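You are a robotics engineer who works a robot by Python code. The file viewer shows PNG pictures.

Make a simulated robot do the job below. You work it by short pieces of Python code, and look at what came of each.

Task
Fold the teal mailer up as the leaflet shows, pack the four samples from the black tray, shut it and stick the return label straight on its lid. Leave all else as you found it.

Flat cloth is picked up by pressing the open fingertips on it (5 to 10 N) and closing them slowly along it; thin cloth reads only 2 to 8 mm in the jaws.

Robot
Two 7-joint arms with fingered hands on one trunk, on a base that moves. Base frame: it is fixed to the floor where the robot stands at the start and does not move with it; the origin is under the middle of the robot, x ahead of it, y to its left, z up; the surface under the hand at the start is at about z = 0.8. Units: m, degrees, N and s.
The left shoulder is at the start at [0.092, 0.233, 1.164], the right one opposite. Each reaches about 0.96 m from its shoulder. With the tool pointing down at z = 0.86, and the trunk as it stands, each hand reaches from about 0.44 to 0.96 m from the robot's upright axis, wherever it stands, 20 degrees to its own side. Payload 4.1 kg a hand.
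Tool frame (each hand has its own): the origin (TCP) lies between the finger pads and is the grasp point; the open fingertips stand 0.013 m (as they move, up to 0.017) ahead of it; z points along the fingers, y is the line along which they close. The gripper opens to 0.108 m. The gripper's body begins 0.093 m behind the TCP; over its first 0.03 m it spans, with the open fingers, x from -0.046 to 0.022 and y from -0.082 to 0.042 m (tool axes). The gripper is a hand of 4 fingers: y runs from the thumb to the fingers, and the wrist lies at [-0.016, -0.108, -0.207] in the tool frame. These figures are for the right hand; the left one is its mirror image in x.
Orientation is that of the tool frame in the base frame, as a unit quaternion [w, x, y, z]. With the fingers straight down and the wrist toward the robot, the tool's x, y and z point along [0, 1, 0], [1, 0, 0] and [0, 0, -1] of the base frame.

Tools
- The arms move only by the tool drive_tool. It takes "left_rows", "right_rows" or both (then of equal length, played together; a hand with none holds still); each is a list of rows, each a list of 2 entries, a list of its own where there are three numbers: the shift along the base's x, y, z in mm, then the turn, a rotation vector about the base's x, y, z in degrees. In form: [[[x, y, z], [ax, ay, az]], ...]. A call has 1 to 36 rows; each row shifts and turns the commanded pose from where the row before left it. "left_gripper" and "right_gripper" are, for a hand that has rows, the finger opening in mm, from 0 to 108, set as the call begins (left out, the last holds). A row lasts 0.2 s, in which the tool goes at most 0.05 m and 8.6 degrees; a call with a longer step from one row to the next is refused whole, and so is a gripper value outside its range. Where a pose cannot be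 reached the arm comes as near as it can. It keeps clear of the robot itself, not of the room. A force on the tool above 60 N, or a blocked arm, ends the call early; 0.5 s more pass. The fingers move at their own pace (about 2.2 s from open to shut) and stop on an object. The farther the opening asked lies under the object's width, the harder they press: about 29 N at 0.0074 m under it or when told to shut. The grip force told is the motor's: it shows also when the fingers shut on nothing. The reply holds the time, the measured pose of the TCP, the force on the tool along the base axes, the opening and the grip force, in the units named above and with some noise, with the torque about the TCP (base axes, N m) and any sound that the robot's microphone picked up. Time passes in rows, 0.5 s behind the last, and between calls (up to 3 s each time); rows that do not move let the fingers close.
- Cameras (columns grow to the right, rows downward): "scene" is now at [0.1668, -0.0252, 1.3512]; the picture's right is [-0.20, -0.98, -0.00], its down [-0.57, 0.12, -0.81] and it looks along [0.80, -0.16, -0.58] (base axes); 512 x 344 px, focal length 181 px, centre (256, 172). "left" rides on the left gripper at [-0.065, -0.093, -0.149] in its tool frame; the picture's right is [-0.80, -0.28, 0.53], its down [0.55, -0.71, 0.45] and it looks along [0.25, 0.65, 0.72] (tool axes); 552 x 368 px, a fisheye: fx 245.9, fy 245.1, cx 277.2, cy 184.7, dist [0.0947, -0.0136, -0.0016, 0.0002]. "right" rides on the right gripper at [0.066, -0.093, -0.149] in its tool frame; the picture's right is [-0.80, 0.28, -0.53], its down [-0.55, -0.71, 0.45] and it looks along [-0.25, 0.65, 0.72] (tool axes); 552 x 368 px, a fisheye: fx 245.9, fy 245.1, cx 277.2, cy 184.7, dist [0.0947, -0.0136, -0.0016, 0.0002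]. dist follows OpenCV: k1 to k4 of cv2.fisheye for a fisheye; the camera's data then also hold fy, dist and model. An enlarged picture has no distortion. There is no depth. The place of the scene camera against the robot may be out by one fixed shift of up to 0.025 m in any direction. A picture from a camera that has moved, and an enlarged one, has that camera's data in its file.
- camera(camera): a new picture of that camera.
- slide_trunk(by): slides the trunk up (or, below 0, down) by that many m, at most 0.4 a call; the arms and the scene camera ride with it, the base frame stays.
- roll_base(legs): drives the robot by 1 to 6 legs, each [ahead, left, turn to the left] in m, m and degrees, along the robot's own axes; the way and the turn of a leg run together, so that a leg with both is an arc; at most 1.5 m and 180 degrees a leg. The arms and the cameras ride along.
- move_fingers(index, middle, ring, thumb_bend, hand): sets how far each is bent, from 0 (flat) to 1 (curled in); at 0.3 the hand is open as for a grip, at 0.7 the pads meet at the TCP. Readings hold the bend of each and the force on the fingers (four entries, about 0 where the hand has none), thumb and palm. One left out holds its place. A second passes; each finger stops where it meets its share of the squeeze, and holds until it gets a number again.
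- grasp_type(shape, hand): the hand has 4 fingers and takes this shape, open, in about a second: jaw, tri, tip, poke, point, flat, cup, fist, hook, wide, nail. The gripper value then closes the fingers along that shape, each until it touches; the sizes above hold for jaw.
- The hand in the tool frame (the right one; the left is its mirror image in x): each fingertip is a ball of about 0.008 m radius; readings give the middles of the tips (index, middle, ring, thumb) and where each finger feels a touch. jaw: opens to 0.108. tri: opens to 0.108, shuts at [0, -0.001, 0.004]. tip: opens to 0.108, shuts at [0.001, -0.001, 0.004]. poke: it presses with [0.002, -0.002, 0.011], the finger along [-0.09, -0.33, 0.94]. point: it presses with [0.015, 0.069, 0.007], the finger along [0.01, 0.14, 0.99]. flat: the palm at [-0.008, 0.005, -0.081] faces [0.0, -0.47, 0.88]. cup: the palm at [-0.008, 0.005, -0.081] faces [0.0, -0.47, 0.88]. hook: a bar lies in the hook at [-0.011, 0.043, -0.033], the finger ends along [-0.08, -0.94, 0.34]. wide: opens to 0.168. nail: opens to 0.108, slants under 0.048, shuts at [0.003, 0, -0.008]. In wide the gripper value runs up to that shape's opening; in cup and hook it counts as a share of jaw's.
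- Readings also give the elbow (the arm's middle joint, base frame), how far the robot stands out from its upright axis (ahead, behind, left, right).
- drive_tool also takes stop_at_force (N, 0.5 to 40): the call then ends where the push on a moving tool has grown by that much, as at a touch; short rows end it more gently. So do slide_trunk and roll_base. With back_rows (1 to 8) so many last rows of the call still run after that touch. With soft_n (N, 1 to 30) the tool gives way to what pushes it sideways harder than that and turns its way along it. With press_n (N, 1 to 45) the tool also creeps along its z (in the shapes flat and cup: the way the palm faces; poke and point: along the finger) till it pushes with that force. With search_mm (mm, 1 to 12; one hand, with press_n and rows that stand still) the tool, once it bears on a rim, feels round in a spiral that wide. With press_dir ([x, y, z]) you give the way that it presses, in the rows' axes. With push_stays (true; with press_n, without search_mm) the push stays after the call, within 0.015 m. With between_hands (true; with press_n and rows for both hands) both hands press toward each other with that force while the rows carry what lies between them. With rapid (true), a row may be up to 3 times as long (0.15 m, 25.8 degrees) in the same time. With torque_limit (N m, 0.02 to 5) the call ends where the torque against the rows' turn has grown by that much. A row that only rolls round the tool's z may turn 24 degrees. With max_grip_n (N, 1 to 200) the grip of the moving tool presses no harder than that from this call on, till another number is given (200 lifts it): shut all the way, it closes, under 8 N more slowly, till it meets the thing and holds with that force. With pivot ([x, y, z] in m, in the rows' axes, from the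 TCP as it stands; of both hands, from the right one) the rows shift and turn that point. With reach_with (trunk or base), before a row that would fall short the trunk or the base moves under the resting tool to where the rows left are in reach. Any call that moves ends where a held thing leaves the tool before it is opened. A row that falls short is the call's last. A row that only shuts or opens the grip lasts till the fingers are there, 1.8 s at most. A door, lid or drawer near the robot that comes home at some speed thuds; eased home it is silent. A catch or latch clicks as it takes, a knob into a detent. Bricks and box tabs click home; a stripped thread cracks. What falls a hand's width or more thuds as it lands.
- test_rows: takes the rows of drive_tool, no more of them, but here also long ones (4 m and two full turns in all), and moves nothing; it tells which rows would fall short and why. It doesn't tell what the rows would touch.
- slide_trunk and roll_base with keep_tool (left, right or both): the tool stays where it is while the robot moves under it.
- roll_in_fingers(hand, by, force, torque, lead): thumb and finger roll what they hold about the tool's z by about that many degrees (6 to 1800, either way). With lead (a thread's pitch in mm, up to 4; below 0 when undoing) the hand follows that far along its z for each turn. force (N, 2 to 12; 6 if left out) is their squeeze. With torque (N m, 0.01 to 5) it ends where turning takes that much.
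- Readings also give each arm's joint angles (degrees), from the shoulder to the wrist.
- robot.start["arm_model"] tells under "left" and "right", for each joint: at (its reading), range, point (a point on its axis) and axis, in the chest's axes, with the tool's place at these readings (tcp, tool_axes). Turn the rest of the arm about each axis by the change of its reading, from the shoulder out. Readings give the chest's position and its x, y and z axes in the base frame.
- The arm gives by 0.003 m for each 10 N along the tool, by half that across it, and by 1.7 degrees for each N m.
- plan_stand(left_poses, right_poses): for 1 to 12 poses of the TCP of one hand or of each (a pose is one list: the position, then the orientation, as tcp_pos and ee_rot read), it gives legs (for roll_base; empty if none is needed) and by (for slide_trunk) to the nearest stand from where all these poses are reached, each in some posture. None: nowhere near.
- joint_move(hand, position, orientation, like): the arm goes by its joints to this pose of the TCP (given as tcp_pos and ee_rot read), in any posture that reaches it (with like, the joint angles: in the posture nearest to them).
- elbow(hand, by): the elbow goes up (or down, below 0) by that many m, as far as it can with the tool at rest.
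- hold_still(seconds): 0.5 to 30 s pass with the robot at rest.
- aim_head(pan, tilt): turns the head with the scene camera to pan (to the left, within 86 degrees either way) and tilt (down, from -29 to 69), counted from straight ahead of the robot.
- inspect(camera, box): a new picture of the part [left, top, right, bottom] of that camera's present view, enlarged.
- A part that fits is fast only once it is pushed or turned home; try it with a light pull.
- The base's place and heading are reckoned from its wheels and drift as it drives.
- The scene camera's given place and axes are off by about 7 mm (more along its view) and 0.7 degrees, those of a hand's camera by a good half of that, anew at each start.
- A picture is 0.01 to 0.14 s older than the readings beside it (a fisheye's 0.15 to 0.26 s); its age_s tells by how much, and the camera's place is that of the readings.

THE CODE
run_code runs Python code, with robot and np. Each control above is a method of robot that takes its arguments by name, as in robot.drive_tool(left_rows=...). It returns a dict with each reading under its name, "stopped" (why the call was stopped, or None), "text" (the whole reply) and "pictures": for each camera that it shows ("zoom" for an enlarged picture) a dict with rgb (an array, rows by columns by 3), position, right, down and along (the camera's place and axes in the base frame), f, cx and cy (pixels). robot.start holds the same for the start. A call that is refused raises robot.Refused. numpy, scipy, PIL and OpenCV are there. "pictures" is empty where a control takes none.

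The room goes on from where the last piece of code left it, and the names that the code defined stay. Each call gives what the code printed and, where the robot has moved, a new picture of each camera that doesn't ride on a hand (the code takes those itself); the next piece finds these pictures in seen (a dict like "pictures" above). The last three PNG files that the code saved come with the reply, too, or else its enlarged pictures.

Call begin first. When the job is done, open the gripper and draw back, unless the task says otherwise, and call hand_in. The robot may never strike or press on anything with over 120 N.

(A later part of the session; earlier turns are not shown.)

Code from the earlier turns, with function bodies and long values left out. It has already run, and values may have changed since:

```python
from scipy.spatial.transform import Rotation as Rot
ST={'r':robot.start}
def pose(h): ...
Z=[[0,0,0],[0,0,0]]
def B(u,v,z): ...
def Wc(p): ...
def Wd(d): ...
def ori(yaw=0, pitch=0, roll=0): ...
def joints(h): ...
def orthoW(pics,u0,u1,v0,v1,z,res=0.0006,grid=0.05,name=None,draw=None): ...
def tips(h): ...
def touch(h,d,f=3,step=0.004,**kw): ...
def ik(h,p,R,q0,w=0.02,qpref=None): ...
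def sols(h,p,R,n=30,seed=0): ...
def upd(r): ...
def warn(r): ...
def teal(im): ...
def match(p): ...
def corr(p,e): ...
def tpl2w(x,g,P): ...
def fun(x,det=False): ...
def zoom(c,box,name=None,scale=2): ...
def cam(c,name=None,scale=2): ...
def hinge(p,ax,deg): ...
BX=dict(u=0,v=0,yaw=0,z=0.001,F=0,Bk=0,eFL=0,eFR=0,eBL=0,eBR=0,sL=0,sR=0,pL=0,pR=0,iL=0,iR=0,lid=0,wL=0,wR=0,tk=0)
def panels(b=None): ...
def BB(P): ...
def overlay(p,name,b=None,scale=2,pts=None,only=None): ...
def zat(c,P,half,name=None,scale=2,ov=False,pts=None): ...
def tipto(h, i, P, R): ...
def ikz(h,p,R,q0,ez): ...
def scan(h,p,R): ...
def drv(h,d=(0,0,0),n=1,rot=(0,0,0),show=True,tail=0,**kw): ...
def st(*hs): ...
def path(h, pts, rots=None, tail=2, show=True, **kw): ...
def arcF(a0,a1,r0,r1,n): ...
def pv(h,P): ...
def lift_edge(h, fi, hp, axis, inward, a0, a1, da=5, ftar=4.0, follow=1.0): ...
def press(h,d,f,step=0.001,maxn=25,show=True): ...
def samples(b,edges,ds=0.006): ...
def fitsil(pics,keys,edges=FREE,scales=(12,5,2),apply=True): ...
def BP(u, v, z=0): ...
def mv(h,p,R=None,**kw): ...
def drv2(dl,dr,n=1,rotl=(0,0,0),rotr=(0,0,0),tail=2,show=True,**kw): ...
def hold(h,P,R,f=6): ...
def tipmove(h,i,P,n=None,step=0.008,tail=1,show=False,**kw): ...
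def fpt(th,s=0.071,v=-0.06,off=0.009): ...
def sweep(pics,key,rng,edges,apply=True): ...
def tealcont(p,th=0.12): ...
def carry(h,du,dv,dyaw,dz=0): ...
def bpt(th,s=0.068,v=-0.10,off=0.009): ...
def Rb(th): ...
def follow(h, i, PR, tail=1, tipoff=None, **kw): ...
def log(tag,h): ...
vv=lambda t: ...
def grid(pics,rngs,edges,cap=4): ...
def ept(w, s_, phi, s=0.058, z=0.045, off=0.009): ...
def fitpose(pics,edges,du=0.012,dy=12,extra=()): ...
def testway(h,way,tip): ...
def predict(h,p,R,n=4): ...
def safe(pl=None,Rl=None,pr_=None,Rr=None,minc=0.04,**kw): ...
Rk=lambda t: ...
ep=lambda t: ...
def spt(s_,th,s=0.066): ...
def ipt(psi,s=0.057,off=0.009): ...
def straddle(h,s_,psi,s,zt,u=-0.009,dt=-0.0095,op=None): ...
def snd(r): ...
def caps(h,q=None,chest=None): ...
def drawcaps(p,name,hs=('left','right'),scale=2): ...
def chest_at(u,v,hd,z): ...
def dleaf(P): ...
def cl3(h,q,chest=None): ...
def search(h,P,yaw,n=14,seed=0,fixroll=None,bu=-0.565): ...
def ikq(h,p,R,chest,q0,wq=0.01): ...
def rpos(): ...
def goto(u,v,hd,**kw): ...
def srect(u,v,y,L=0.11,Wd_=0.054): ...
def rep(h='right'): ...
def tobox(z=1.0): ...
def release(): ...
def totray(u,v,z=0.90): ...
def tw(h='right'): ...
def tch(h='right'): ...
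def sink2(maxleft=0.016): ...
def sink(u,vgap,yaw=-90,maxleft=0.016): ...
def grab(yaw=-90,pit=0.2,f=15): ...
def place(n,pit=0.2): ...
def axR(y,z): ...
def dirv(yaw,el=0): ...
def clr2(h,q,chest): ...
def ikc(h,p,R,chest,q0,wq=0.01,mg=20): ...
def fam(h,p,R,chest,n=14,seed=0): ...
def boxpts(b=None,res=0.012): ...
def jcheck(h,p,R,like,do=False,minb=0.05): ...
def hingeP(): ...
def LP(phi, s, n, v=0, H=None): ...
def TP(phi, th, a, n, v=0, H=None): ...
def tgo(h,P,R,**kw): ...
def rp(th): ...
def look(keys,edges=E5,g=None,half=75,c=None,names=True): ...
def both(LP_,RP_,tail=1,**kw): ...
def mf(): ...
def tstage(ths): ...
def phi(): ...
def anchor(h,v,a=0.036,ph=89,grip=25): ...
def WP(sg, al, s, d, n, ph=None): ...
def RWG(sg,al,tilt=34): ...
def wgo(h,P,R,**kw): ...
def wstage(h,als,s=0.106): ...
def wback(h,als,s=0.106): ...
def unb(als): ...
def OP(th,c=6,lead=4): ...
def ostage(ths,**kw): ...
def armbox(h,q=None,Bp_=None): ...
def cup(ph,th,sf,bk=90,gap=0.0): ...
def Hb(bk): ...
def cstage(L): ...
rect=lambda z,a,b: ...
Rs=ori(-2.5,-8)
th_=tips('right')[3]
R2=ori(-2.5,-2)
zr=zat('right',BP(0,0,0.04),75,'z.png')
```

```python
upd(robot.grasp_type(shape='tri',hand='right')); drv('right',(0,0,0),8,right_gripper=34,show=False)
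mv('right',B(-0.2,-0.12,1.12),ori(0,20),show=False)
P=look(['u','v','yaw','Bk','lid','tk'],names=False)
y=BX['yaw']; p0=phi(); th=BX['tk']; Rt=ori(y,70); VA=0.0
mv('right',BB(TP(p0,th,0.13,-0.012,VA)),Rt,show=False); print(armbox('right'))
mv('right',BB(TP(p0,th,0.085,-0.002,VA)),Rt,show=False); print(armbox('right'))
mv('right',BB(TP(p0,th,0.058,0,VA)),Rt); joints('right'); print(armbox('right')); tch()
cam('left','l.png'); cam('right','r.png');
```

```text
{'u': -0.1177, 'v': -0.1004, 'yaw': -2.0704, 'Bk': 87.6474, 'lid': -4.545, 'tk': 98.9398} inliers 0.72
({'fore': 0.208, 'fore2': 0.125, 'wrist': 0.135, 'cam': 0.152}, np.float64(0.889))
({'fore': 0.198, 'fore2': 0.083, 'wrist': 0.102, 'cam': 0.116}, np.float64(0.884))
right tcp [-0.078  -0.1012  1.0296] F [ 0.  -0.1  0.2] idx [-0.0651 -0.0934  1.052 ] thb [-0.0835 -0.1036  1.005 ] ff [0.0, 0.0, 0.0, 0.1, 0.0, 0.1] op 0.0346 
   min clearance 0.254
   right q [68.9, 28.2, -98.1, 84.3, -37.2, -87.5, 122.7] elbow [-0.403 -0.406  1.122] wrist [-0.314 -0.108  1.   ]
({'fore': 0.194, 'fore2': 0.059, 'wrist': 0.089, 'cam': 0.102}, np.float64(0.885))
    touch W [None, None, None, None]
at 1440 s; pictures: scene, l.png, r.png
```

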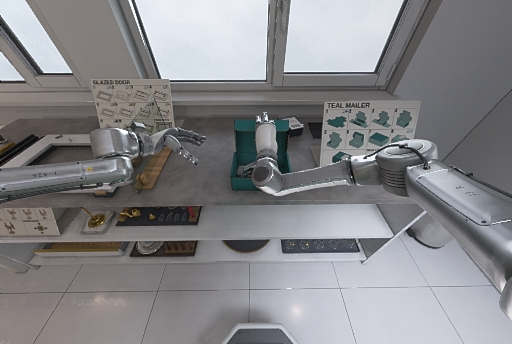

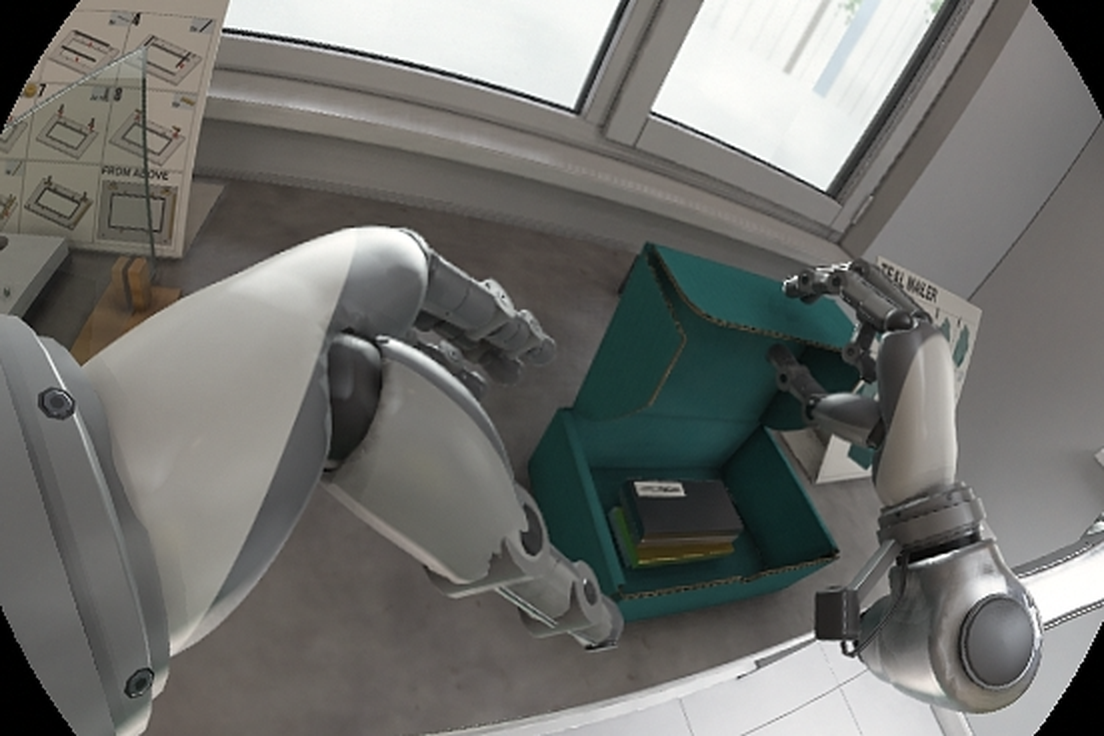

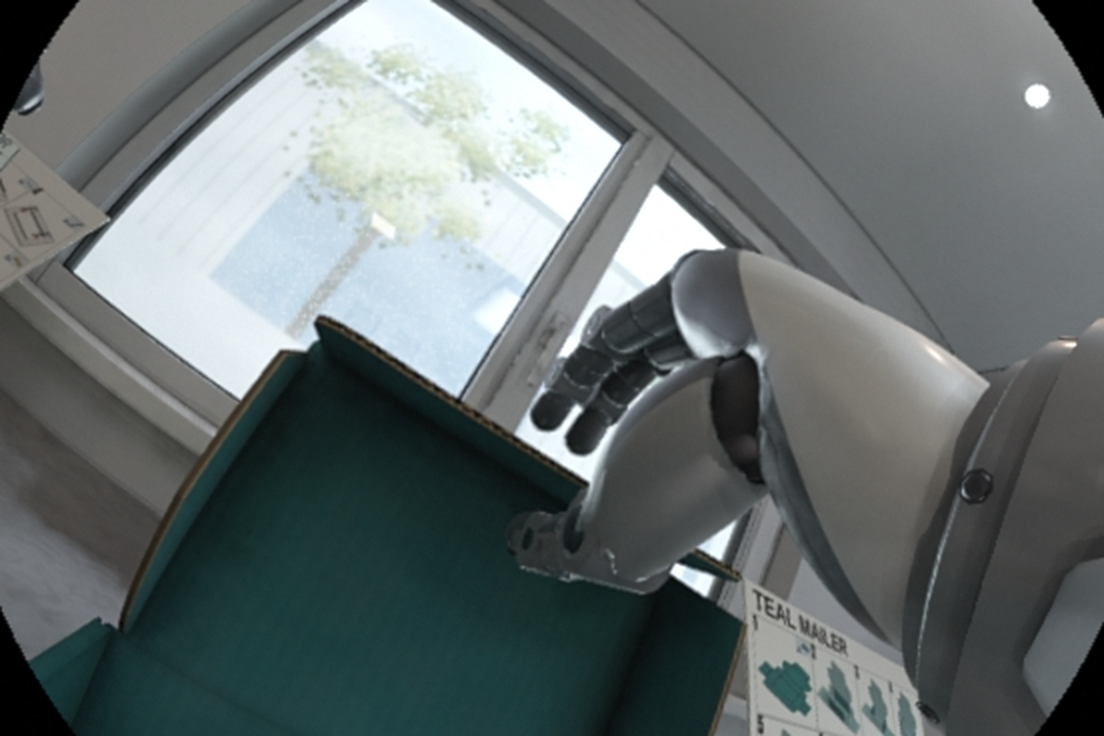

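```python
drv('right',(0,0,0),9,right_gripper=0,max_grip_n=12); tch()
Hc=hingeP()
def ustage(L,dw=0):
    follow('right',0,[(TP(ph,t,0.057,0,VA),ori(BX['yaw'],min(70,90-(ph-t)))) for ph,t in L],tipoff=np.zeros(3),tail=4); st('right'); mf()
    if dw:
        for k in range(dw): upd(robot.hold_still(seconds=3)); print('      hold',Wd(ST['r']['right_mean force']).round(2),Wd(ST['r']['right_torque']).round(3))
ustage([(97,92),(97,84)]); ustage([(96,76),(95,68)]); ustage([(94,60),(93,52)],dw=3)
BX.update(lid=180-BX['Bk']-93,tk=52)
P=look(['u','v','yaw','Bk','lid','tk'],names=False); overlay(P[1],'l.png'); overlay(P[0],'z.png')
```

```text
right tcp [-0.0775 -0.1016  1.0287] F [-0.3 -0.1  2.8] idx [-0.0704 -0.0927  1.0348] thb [-0.0773 -0.1003  1.0197] ff [4.4, 7.7, 0.0, 0.0, 9.1, 0.1] op 0.0035 
    touch W [[-0.0702, -0.093, 1.0297], [-0.0678, -0.1082, 1.0304], None, [-0.0827, -0.1, 1.0263]]
right tcp [-0.0755 -0.1026  1.0423] F [ 0.8 -0.6 -0.5] idx [-0.0683 -0.0937  1.0485] thb [-0.0759 -0.1015  1.0342] ff [3.4, 4.9, 0.0, 0.0, 8.9, 0.0] op 0.0026 
    meanF [[-0.2, -0.0, 0.3], [0.1, 0.0, -0.7]]
right tcp [-0.0766 -0.1016  1.058 ] F [-0.2 -0.3 -1.8] idx [-0.0688 -0.0927  1.0633] thb [-0.0781 -0.1006  1.05  ] ff [2.9, 4.8, 0.0, 0.0, 9.5, 0.1] op 0.0032 
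    meanF [[-0.0, 0.2, -0.1], [0.4, -0.1, -2.3]]
right tcp [-0.0725 -0.1014  1.0689] F [ 0.3 -0.5 -1.8] idx [-0.064  -0.0917  1.072 ] thb [-0.076  -0.0999  1.0615] ff [2.8, 4.7, 0.0, 0.1, 8.8, 0.0] op 0.0027 
    meanF [[0.1, -0.0, -0.1], [0.5, -0.5, -2.4]]
      hold [ 0.59 -0.58 -1.95] [-0.001  0.01   0.07 ]
      hold [ 0.48 -0.34 -1.98] [ 0.003 -0.02   0.02 ]
      hold [ 0.48 -0.2  -2.02] [0.   0.   0.03]
{'u': -0.1177, 'v': -0.0992, 'yaw': -2.1805, 'Bk': 88.4134, 'lid': -3.5985, 'tk': 59.49} inliers 0.53
at 1459 s; pictures: scene, l.png, z.png
```

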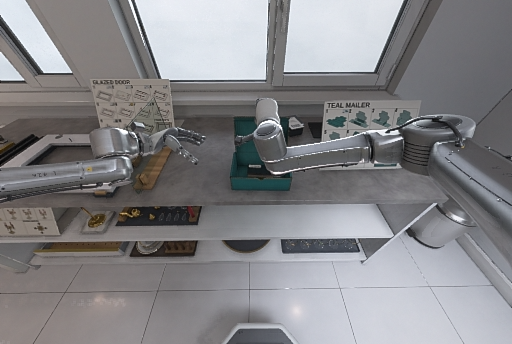

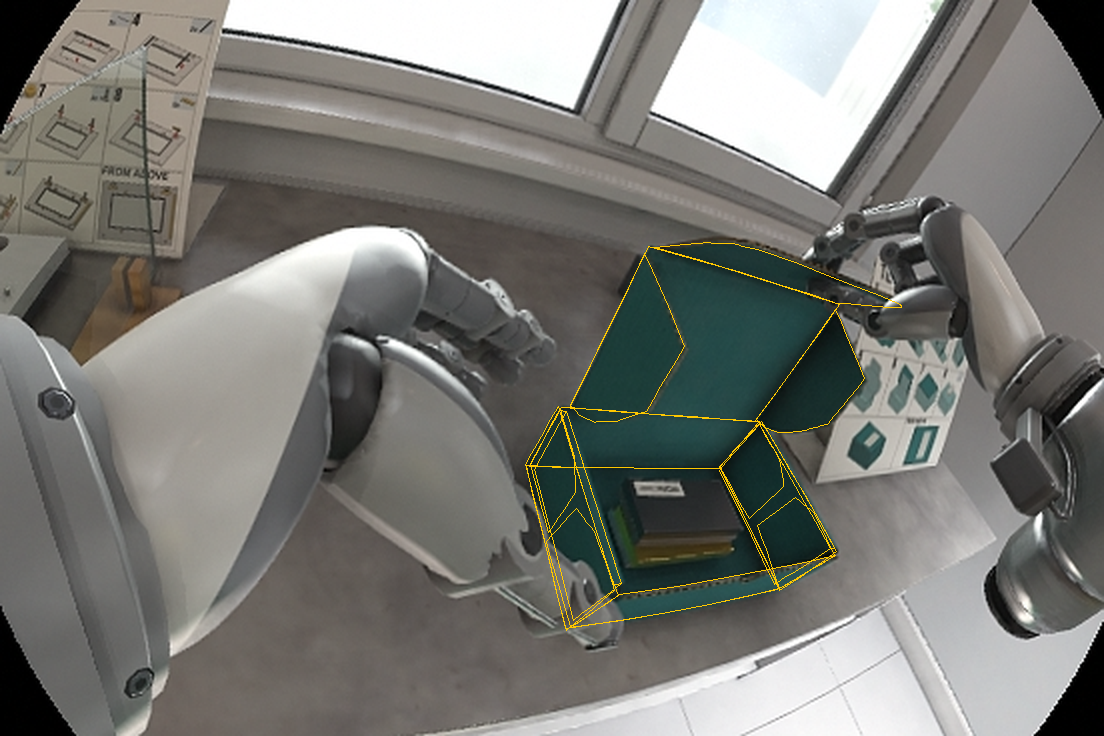

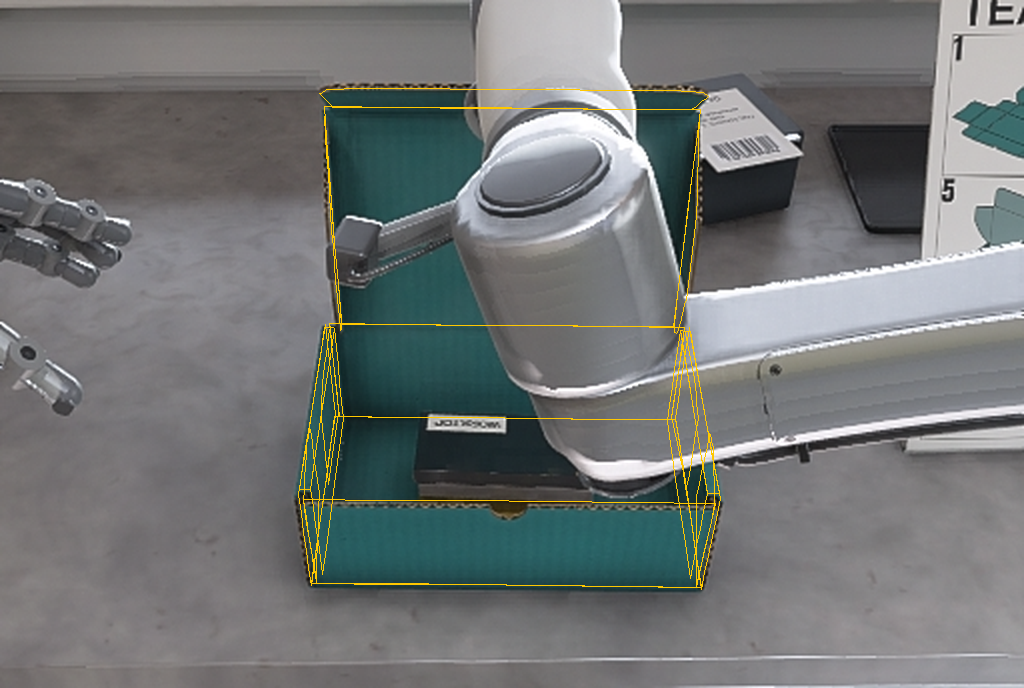

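```python
cam('scene','s.png'); cam('left','l.png'); cam('right','r.png');
```

```text
at 1459 s; pictures: s.png, l.png, r.png
```

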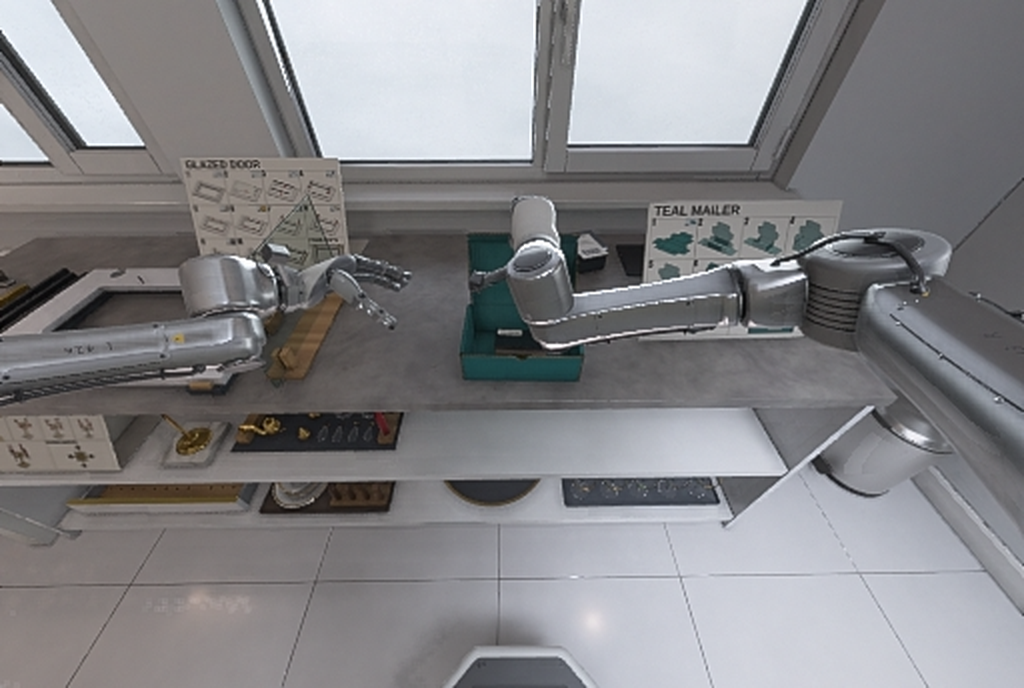

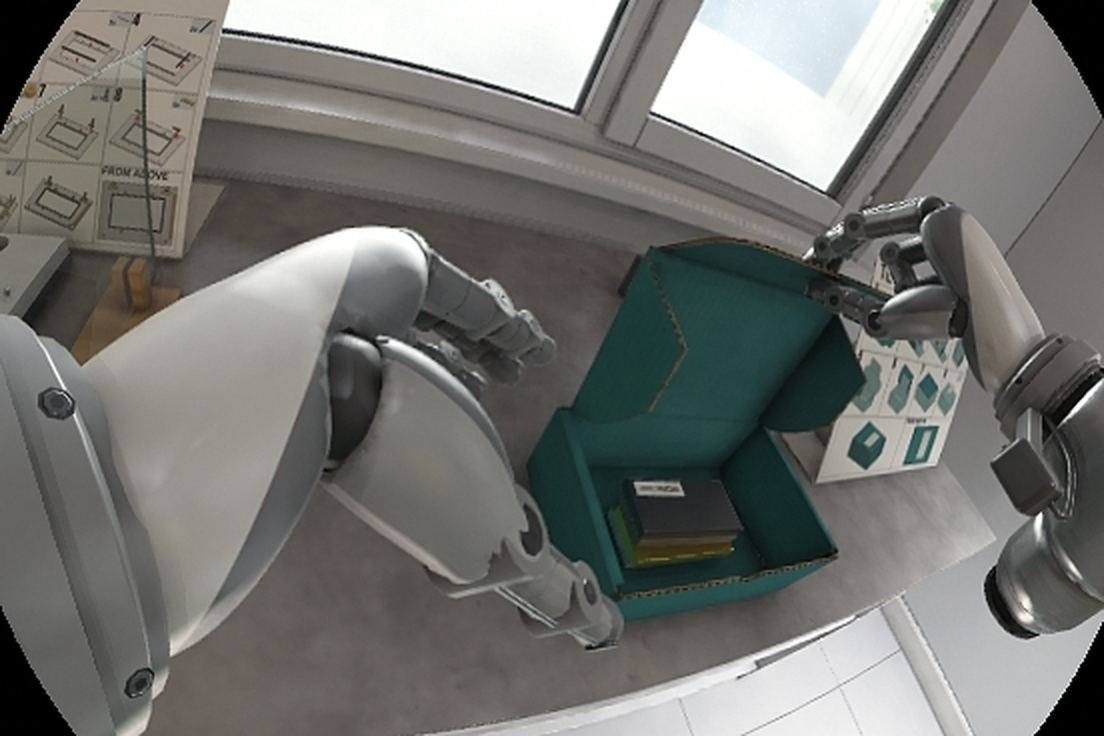

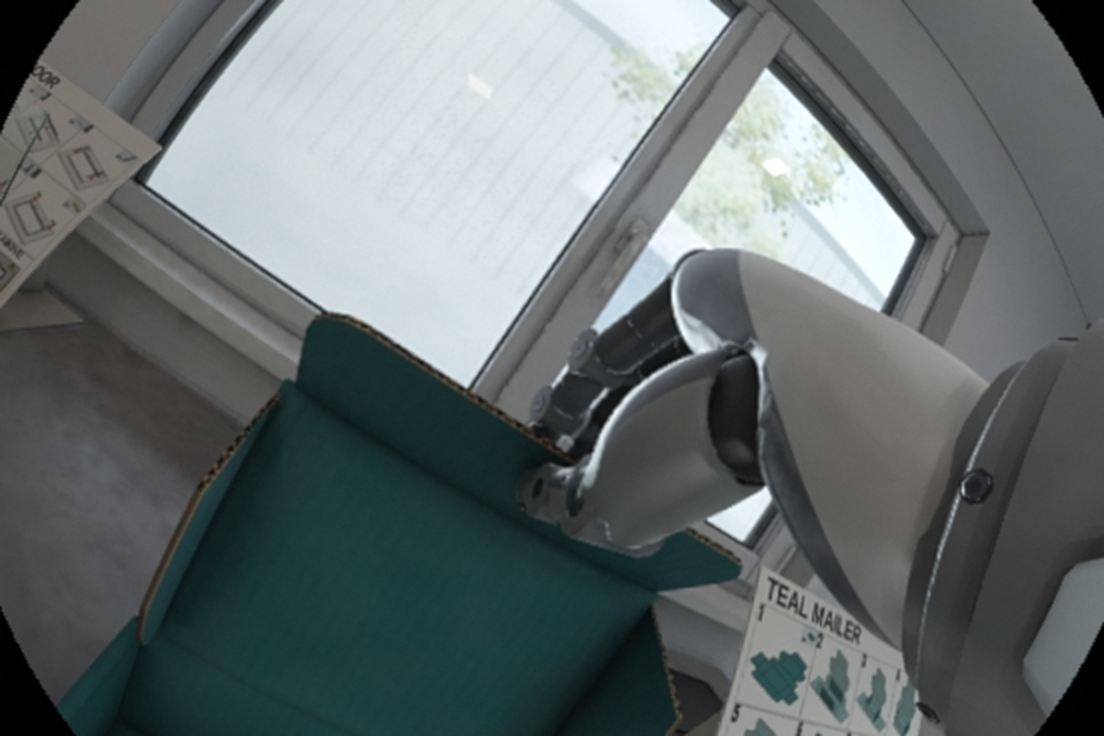

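```python
upd(robot.hold_still(seconds=1)); st(); mf(); print(phi())
p,R=pose('right'); P0=Wc(p); piv=LP(phi(),0.15,0,0)
print(P0,piv)
for k in range(4):
    p,R=pose('right'); d=BB(LP(phi(),0.15,0,0))-p
    ax=Rot.from_euler('z',BX['yaw'],degrees=True).apply([0,-1,0])
    r=drv('right',[0,0,0],2,rot=ax*5,tail=3,pivot=list(map(float,d)),show=False); st('right'); mf()
    if Wd(r['right_mean force'])[2]>-0.4: break
```

```text
left tcp [-0.1841  0.1166  1.0141] F [ 0.  -1.   0.3] idx [-0.1261  0.1097  1.0182] thb [-0.2426  0.116   1.0066] ff [0.1, 0.0, 0.0, 0.0, 0.0, 0.0] op 0.1023 
right tcp [-0.0725 -0.1012  1.0689] F [-0.3 -0.8 -1.5] idx [-0.0657 -0.0909  1.0719] thb [-0.076  -0.0997  1.0615] ff [2.7, 4.6, 0.1, 0.0, 8.4, 0.1] op 0.0033 
    meanF [[-0.2, -0.0, -0.2], [0.6, -0.0, -2.3]]
95.1851
[-0.07254858 -0.10119317  1.0689    ] [-0.02596771 -0.10269273  1.03135514]
right tcp [-0.0768 -0.102   1.0644] F [-0.1 -0.8 -0.7] idx [-0.0702 -0.0917  1.0679] thb [-0.0796 -0.1006  1.0567] ff [3.0, 4.9, 0.1, 0.1, 8.4, 0.1] op 0.0033 
    meanF [[0.0, 0.2, -0.4], [-0.1, -0.7, -0.3]]
at 1461 s; pictures: scene
```

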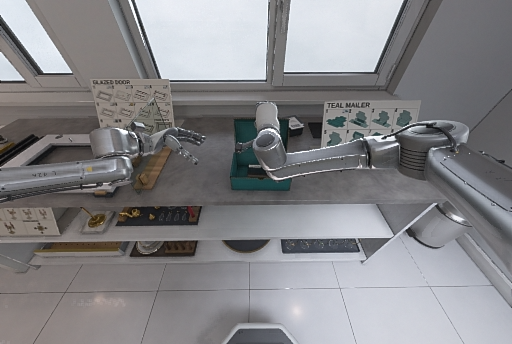

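```python
for k in range(4):
    r=upd(robot.hold_still(seconds=1.5)); mf(); print(r['right_finger forces'],Wd(r['right_contact_torque']).round(2) if 'right_contact_torque' in r else [k for k in r if 'right' in k])
    if Wd(r['right_mean force'])[2]>-0.25: break
    p,R=pose('right'); d=BB(LP(phi(),0.15,0,0))-p
    r=drv('right',[0,0,0],2,rot=ax*5,tail=1,pivot=list(map(float,d)),show=False)
st('right')
```

```text
meanF [[0.1, -0.0, 0.2], [-0.2, -0.6, -0.4]]
[3.0, 5.0, 0.1, 0.0, 8.4, 0.0] ['right_tcp_pos', 'right_ee_rot', 'right_contact_force', 'right_mean force', 'right_torque', 'right_opening', 'right_gripper_force', 'right_shape', 'right_bend', 'right_finger forces', 'right_fingertips', 'right_touch', 'right_joint angles', 'right_elbow']
    meanF [[-0.0, -0.1, 0.1], [0.1, -0.3, 0.1]]
[2.8, 5.3, 0.0, 0.1, 7.9, 0.0] ['right_tcp_pos', 'right_ee_rot', 'right_contact_force', 'right_mean force', 'right_torque', 'right_opening', 'right_gripper_force', 'right_shape', 'right_bend', 'right_finger forces', 'right_fingertips', 'right_touch', 'right_joint angles', 'right_elbow']
right tcp [-0.0803 -0.1008  1.06  ] F [-1.   0.4  0.5] idx [-0.0726 -0.0925  1.0636] thb [-0.0824 -0.0994  1.0521] ff [2.8, 5.3, 0.0, 0.1, 7.9, 0.0] op 0.0029
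at 1465 s; pictures: scene
```

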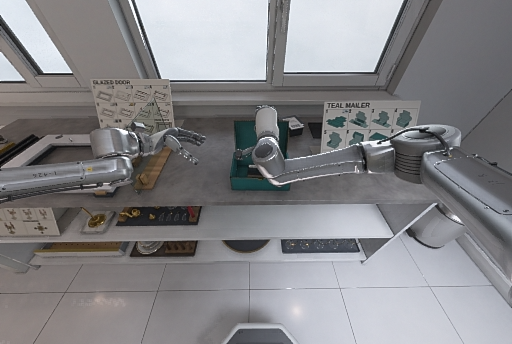

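```python
upd(robot.drive_tool(right_rows=[Z]*4,right_gripper=30,max_grip_n=200)); st('right')
p,R=pose('right'); zt=Wd(R.apply([0,0,1])); print(zt)
# draw back along the flap
d=TP(95,68,0.1,0)-TP(95,68,0,0); d/=np.linalg.norm(d)
drv('right',d*0.05,4,tail=1)
mv('right',B(-0.22,-0.13,1.13),ori(0,35)); st(); rep('right')
BX['tk']=68
P=look(['u','v','yaw','lid','tk','F','wL','wR']); print({k:round(float(v),4) for k,v in BX.items()})
```

```text
right tcp [-0.0802 -0.1009  1.06  ] F [-0.1 -0.4  0.4] idx [-0.0655 -0.0917  1.0765] thb [-0.0893 -0.1017  1.0398] ff [0.0, 0.0, 0.1, 0.0, 0.0, 0.1] op 0.0316 
[ 0.85315903 -0.03090253 -0.52073476]
right tcp [-0.1254 -0.1004  1.083 ] F [-0.1 -0.2  0. ] idx [-0.1108 -0.0912  1.0995] thb [-0.1345 -0.1012  1.0627] ff [0.1, 0.0, 0.1, 0.1, 0.0, 0.0] op 0.0316 
right tcp [-0.2203 -0.1293  1.128 ] F [-0.6  0.5 -0.9] idx [-0.2007 -0.1195  1.1375] thb [-0.2366 -0.1306  1.113 ] ff [0.2, 0.0, 0.0, 0.1, 0.0, 0.0] op 0.0314 
   min clearance 0.297
left tcp [-0.1848  0.1158  1.0129] F [ 0.5  0.5 -0.9] idx [-0.1268  0.1092  1.0169] thb [-0.2433  0.115   1.0055] ff [0.0, 0.0, 0.0, 0.0, 0.0, 0.0] op 0.1023 
right tcp [-0.2203 -0.1293  1.128 ] F [-0.6  0.5 -0.9] idx [-0.2007 -0.1195  1.1375] thb [-0.2366 -0.1306  1.113 ] ff [0.2, 0.0, 0.0, 0.1, 0.0, 0.0] op 0.0314 
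  q [77.1, 44.0, -79.5, 132.0, 9.3, -99.6, 99.4] elbow [-0.412 -0.487  1.214] chest z 1.225 {'upper': 0.434, 'fore': 0.421, 'fore2': 0.435, 'wrist': 0.456, 'cam': 0.525, 'hand': 0.358}
   clear right {}
{'u': -0.122, 'v': -0.099, 'yaw': -1.7247, 'lid': -5.2116, 'tk': 76.6635, 'F': 84.5712, 'wL': 98.2406, 'wR': 95.4687} inliers 0.6
{'u': -0.122, 'v': -0.099, 'yaw': -1.7247, 'z': 0.001, 'F': 84.5712, 'Bk': 88.4134, 'eFL': 86.0, 'eFR': 84.0, 'eBL': 90.0, 'eBR': 88.0, 'sL': 90.0, 'sR': 90.0, 'pL': 90.0, 'pR': 90.0, 'iL': 90.0, 'iR': 90.0, 'lid': -5.2116, 'wL': 98.2406, 'wR': 95.4687, 'tk': 76.6635}
at 1470 s; pictures: scene, z.png, l.png, r.png
```

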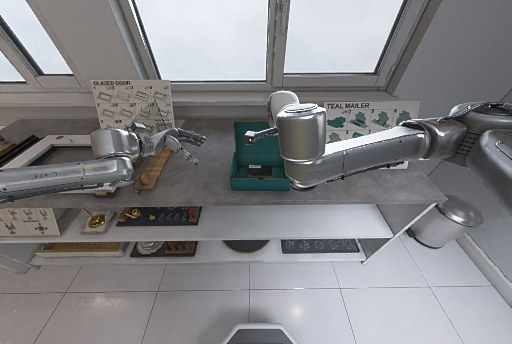

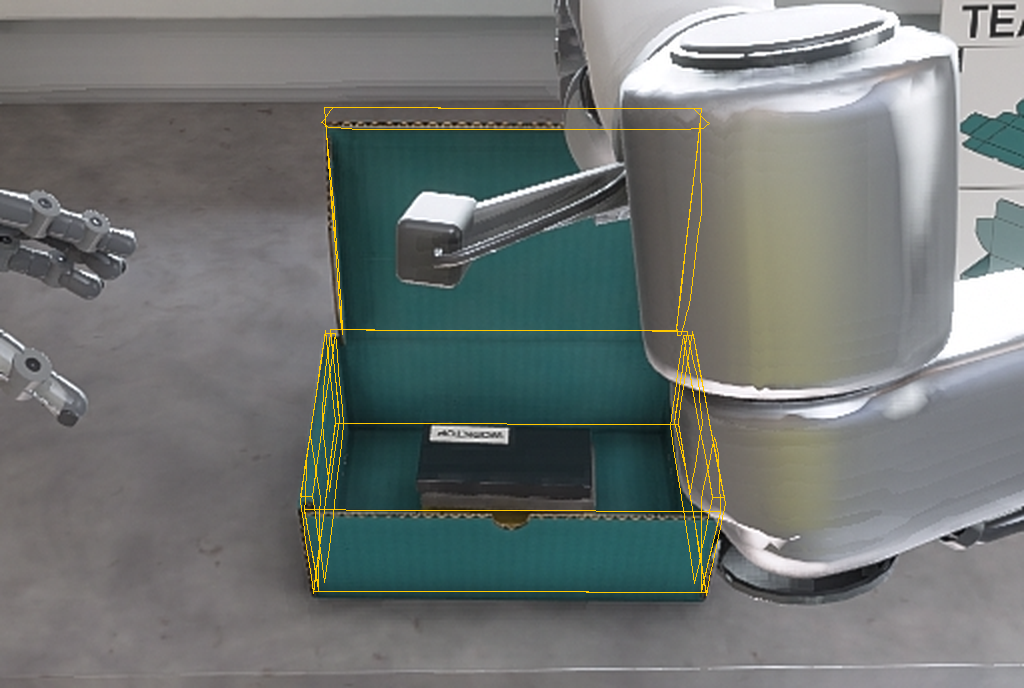

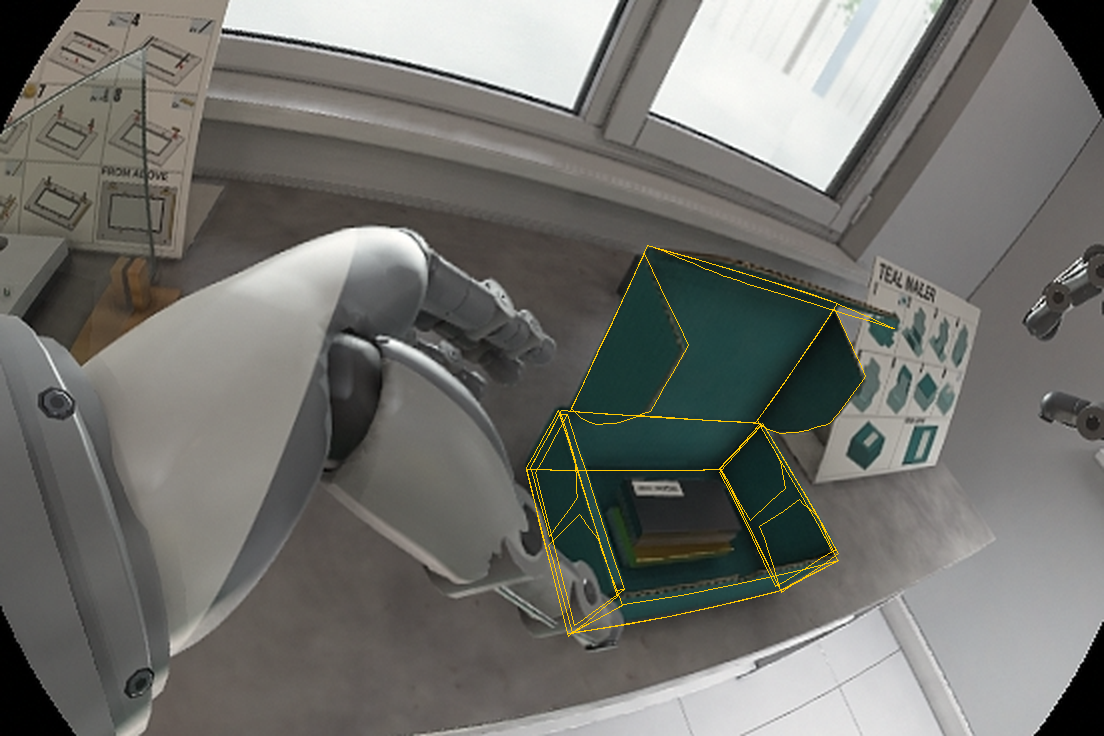

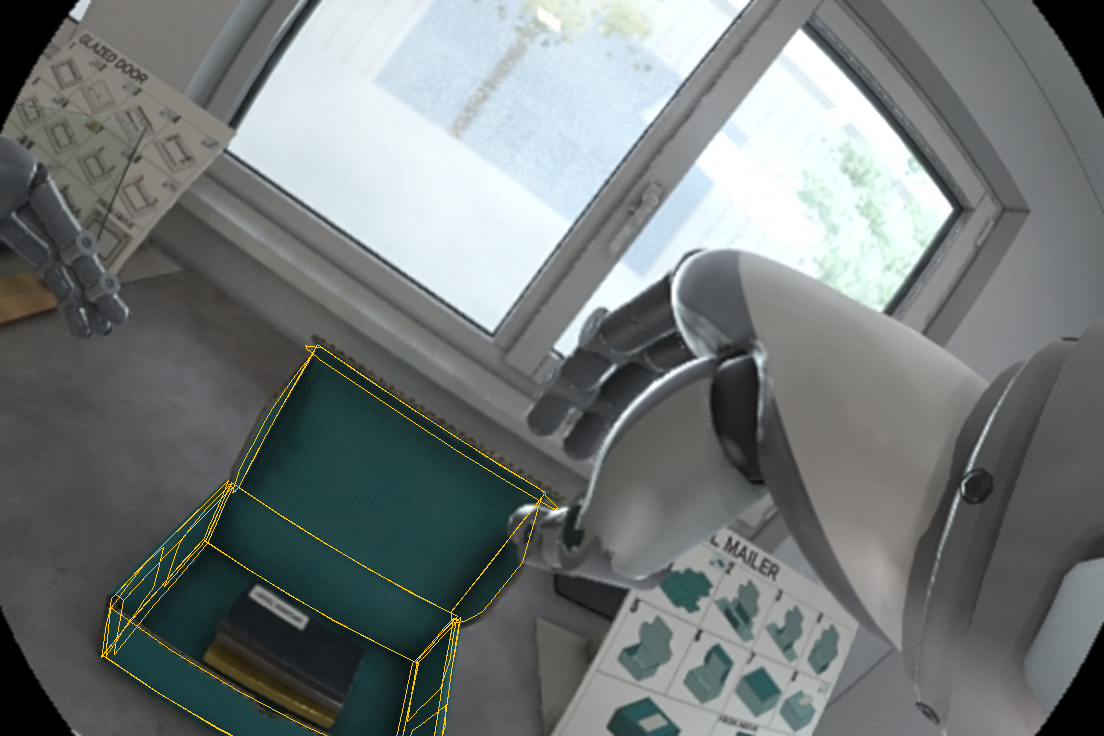

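```python
BX.update(u=-0.120,v=-0.099,yaw=-1.9,tk=71,lid=-4.5,F=85.5)
upd(robot.grasp_type(shape='jaw',hand='right'))
upd(robot.drive_tool(right_rows=[Z]*3,right_gripper=104))
print(ST['r']['right_fingertips'])
FM=np.array(ST['r']['right_fingertips'][1])
def lidpose(ph,s,pit,gap=0.0,bk=90,v=0.0):
    return LP(ph,s,-0.0095-gap,v,Hb(bk)),ori(BX['yaw'],pit)
way=[(BP(0.0,0,0.36),ori(BX['yaw'],10)),lidpose(97,0.21,-15,0.015,88),lidpose(97,0.14,-18,0.012,88)]
testway('right',way+[lidpose(75,0.13,-22),lidpose(55,0.115,-24),lidpose(35,0.095,-24),lidpose(0,0.10,-24)],FM)
for P_,R_ in way+[lidpose(75,0.13,-22),lidpose(55,0.115,-24),lidpose(35,0.095,-24),lidpose(0,0.10,-24)]:
    p=BB(P_)-R_.apply(FM); q,e=ik('right',p,R_,np.array(ST['r']['right_joint angles'])); print(P_.round(3),Wc(p+R_.apply(ST['r']['right_fingertips'][3])).round(3),q.round(0),round(e,1))
```

```text
[[0.009, 0.06, 0.0036], [-0.0106, 0.0602, 0.004], [-0.0274, 0.0601, -0.0006], [-0.0072, -0.0594, 0.0027]]
9 every row is in reach
[-0.12  -0.099  1.16 ] [-0.238 -0.092  1.141] [ 84.  36. -64. 113.  46. -98.  88.] 0.0
[ 0.009 -0.103  1.087] [-0.106 -0.096  1.12 ] [ 89.  18. -56.  55.  62. -90.  52.] 0.0
[-0.003 -0.103  1.018] [-0.116 -0.096  1.056] [ 84.  17. -58.  57.  61. -88.  53.] 0.0
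[-0.068 -0.101  1.01 ] [-0.179 -0.094  1.056] [ 79.  22. -56.  75.  64. -96.  63.] 0.0
[-0.102 -0.1    0.982] [-0.211 -0.093  1.031] [ 76.  24. -57.  83.  64. -97.  68.] 0.0
[-0.116 -0.099  0.944] [-0.225 -0.092  0.994] [ 73.  25. -60.  86.  63. -94.  70.] 0.0
[-0.144 -0.098  0.892] [-0.253 -0.091  0.941] [ 68.  26. -64.  91.  60. -91.  75.] 0.0
at 1471 s; pictures: scene
```

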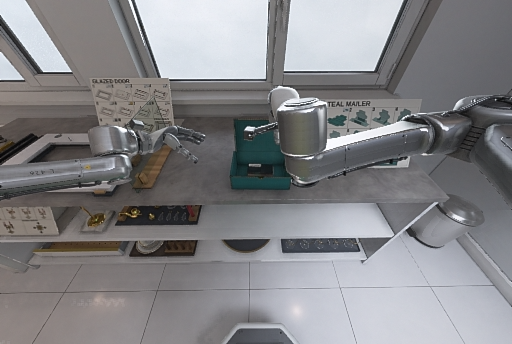

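```python
print(ST['r']['right_bend'])
r=upd(robot.move_fingers(thumb_bend=0.1,hand='right')); print(r['right_bend'],r['right_fingertips'])
follow('right',1,way[:2],tipoff=FM,tail=1); st('right'); rep('right')
follow('right',1,way[2:],tipoff=FM,tail=3); st('right'); mf(); tch()
pl=cam('left'); overlay(pl,'l.png'); zat('scene',BP(0,0,0.15),80,'z.png',ov=True);
```

```text
[0.32, 0.31, 0.32, 0.33]
[0.32, 0.31, 0.32, 0.13] [[0.009, 0.06, 0.0036], [-0.0106, 0.0602, 0.004], [-0.0274, 0.0601, -0.0006], [-0.0089, -0.0767, -0.0053]]
right tcp [-0.0466 -0.092   1.1078] F [ 0.4 -0.2  0.4] idx [ 0.0107 -0.0849  1.0888] thb [-0.1196 -0.0986  1.1328] ff [0.0, 0.0, 0.1, 0.0, 0.0, 0.1] op 0.1236 
  q [90.7, 20.3, -63.5, 57.7, 68.0, -86.1, 54.6] elbow [-0.372 -0.314  1.272] chest z 1.2343 {'upper': 0.429, 'fore': 0.375, 'fore2': 0.384, 'wrist': 0.312, 'cam': 0.384, 'hand': 0.252}
   clear right {}
right tcp [-0.0604 -0.0896  1.0413] F [ 0.5  0.6 -0.1] idx [-0.0042 -0.0823  1.0194] thb [-0.132  -0.0962  1.07  ] ff [0.0, 0.0, 0.0, 0.0, 0.0, 0.0] op 0.1236 
    meanF [[0.1, -0.3, -0.2], [-0.1, -0.1, -0.5]]
    touch W [None, None, None, None]
at 1478 s; pictures: scene, l.png, z.png
```

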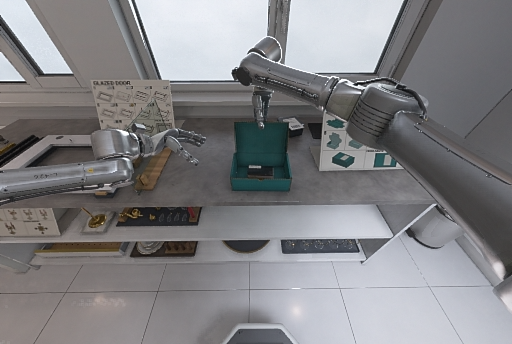

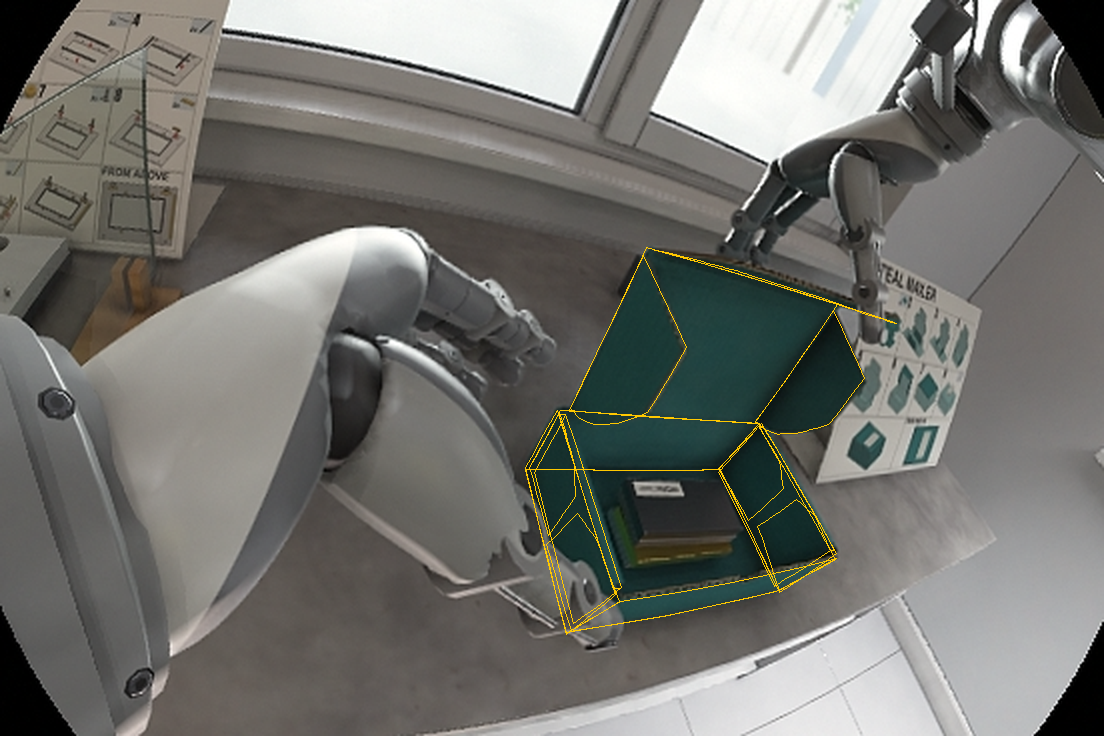

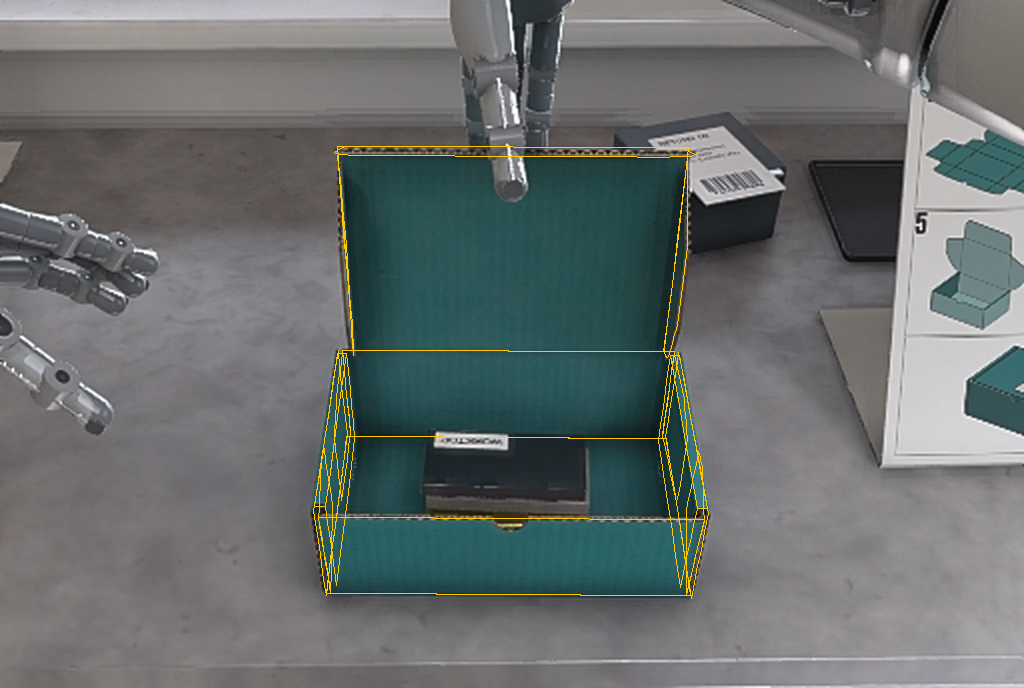

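```python
def lstage(L,tail=3):
    follow('right',1,[lidpose(*a) for a in L],tipoff=FM,tail=tail); st('right'); mf(); tch()
def setphi(ph,bk=90): BX['Bk']=bk; BX['lid']=180-bk-ph
lstage([(92,0.14,-19,0,88),(86,0.138,-20,0,89),(80,0.135,-21),(72,0.13,-22)])
setphi(72)
P=look(['u','v','yaw','lid','tk'],half=80); print(phi())
```

```text
right tcp [-0.1298 -0.0887  1.0351] F [-0.   0.1  0.6] idx [-0.0751 -0.0819  1.0094] thb [-0.1993 -0.0948  1.0685] ff [0.4, 0.9, 0.0, 0.0, 0.1, 0.0] op 0.1236 
    meanF [[-0.1, -0.0, 0.4], [0.8, -0.0, 0.8]]
    touch W [[-0.082, -0.0811, 1.0072], [-0.0827, -0.1003, 1.0077], None, None]
{'u': -0.116, 'v': -0.0988, 'yaw': -1.8022, 'lid': 17.7259, 'tk': 65.5843} inliers 0.64
72.2741
at 1481 s; pictures: scene, z.png, l.png, r.png
```

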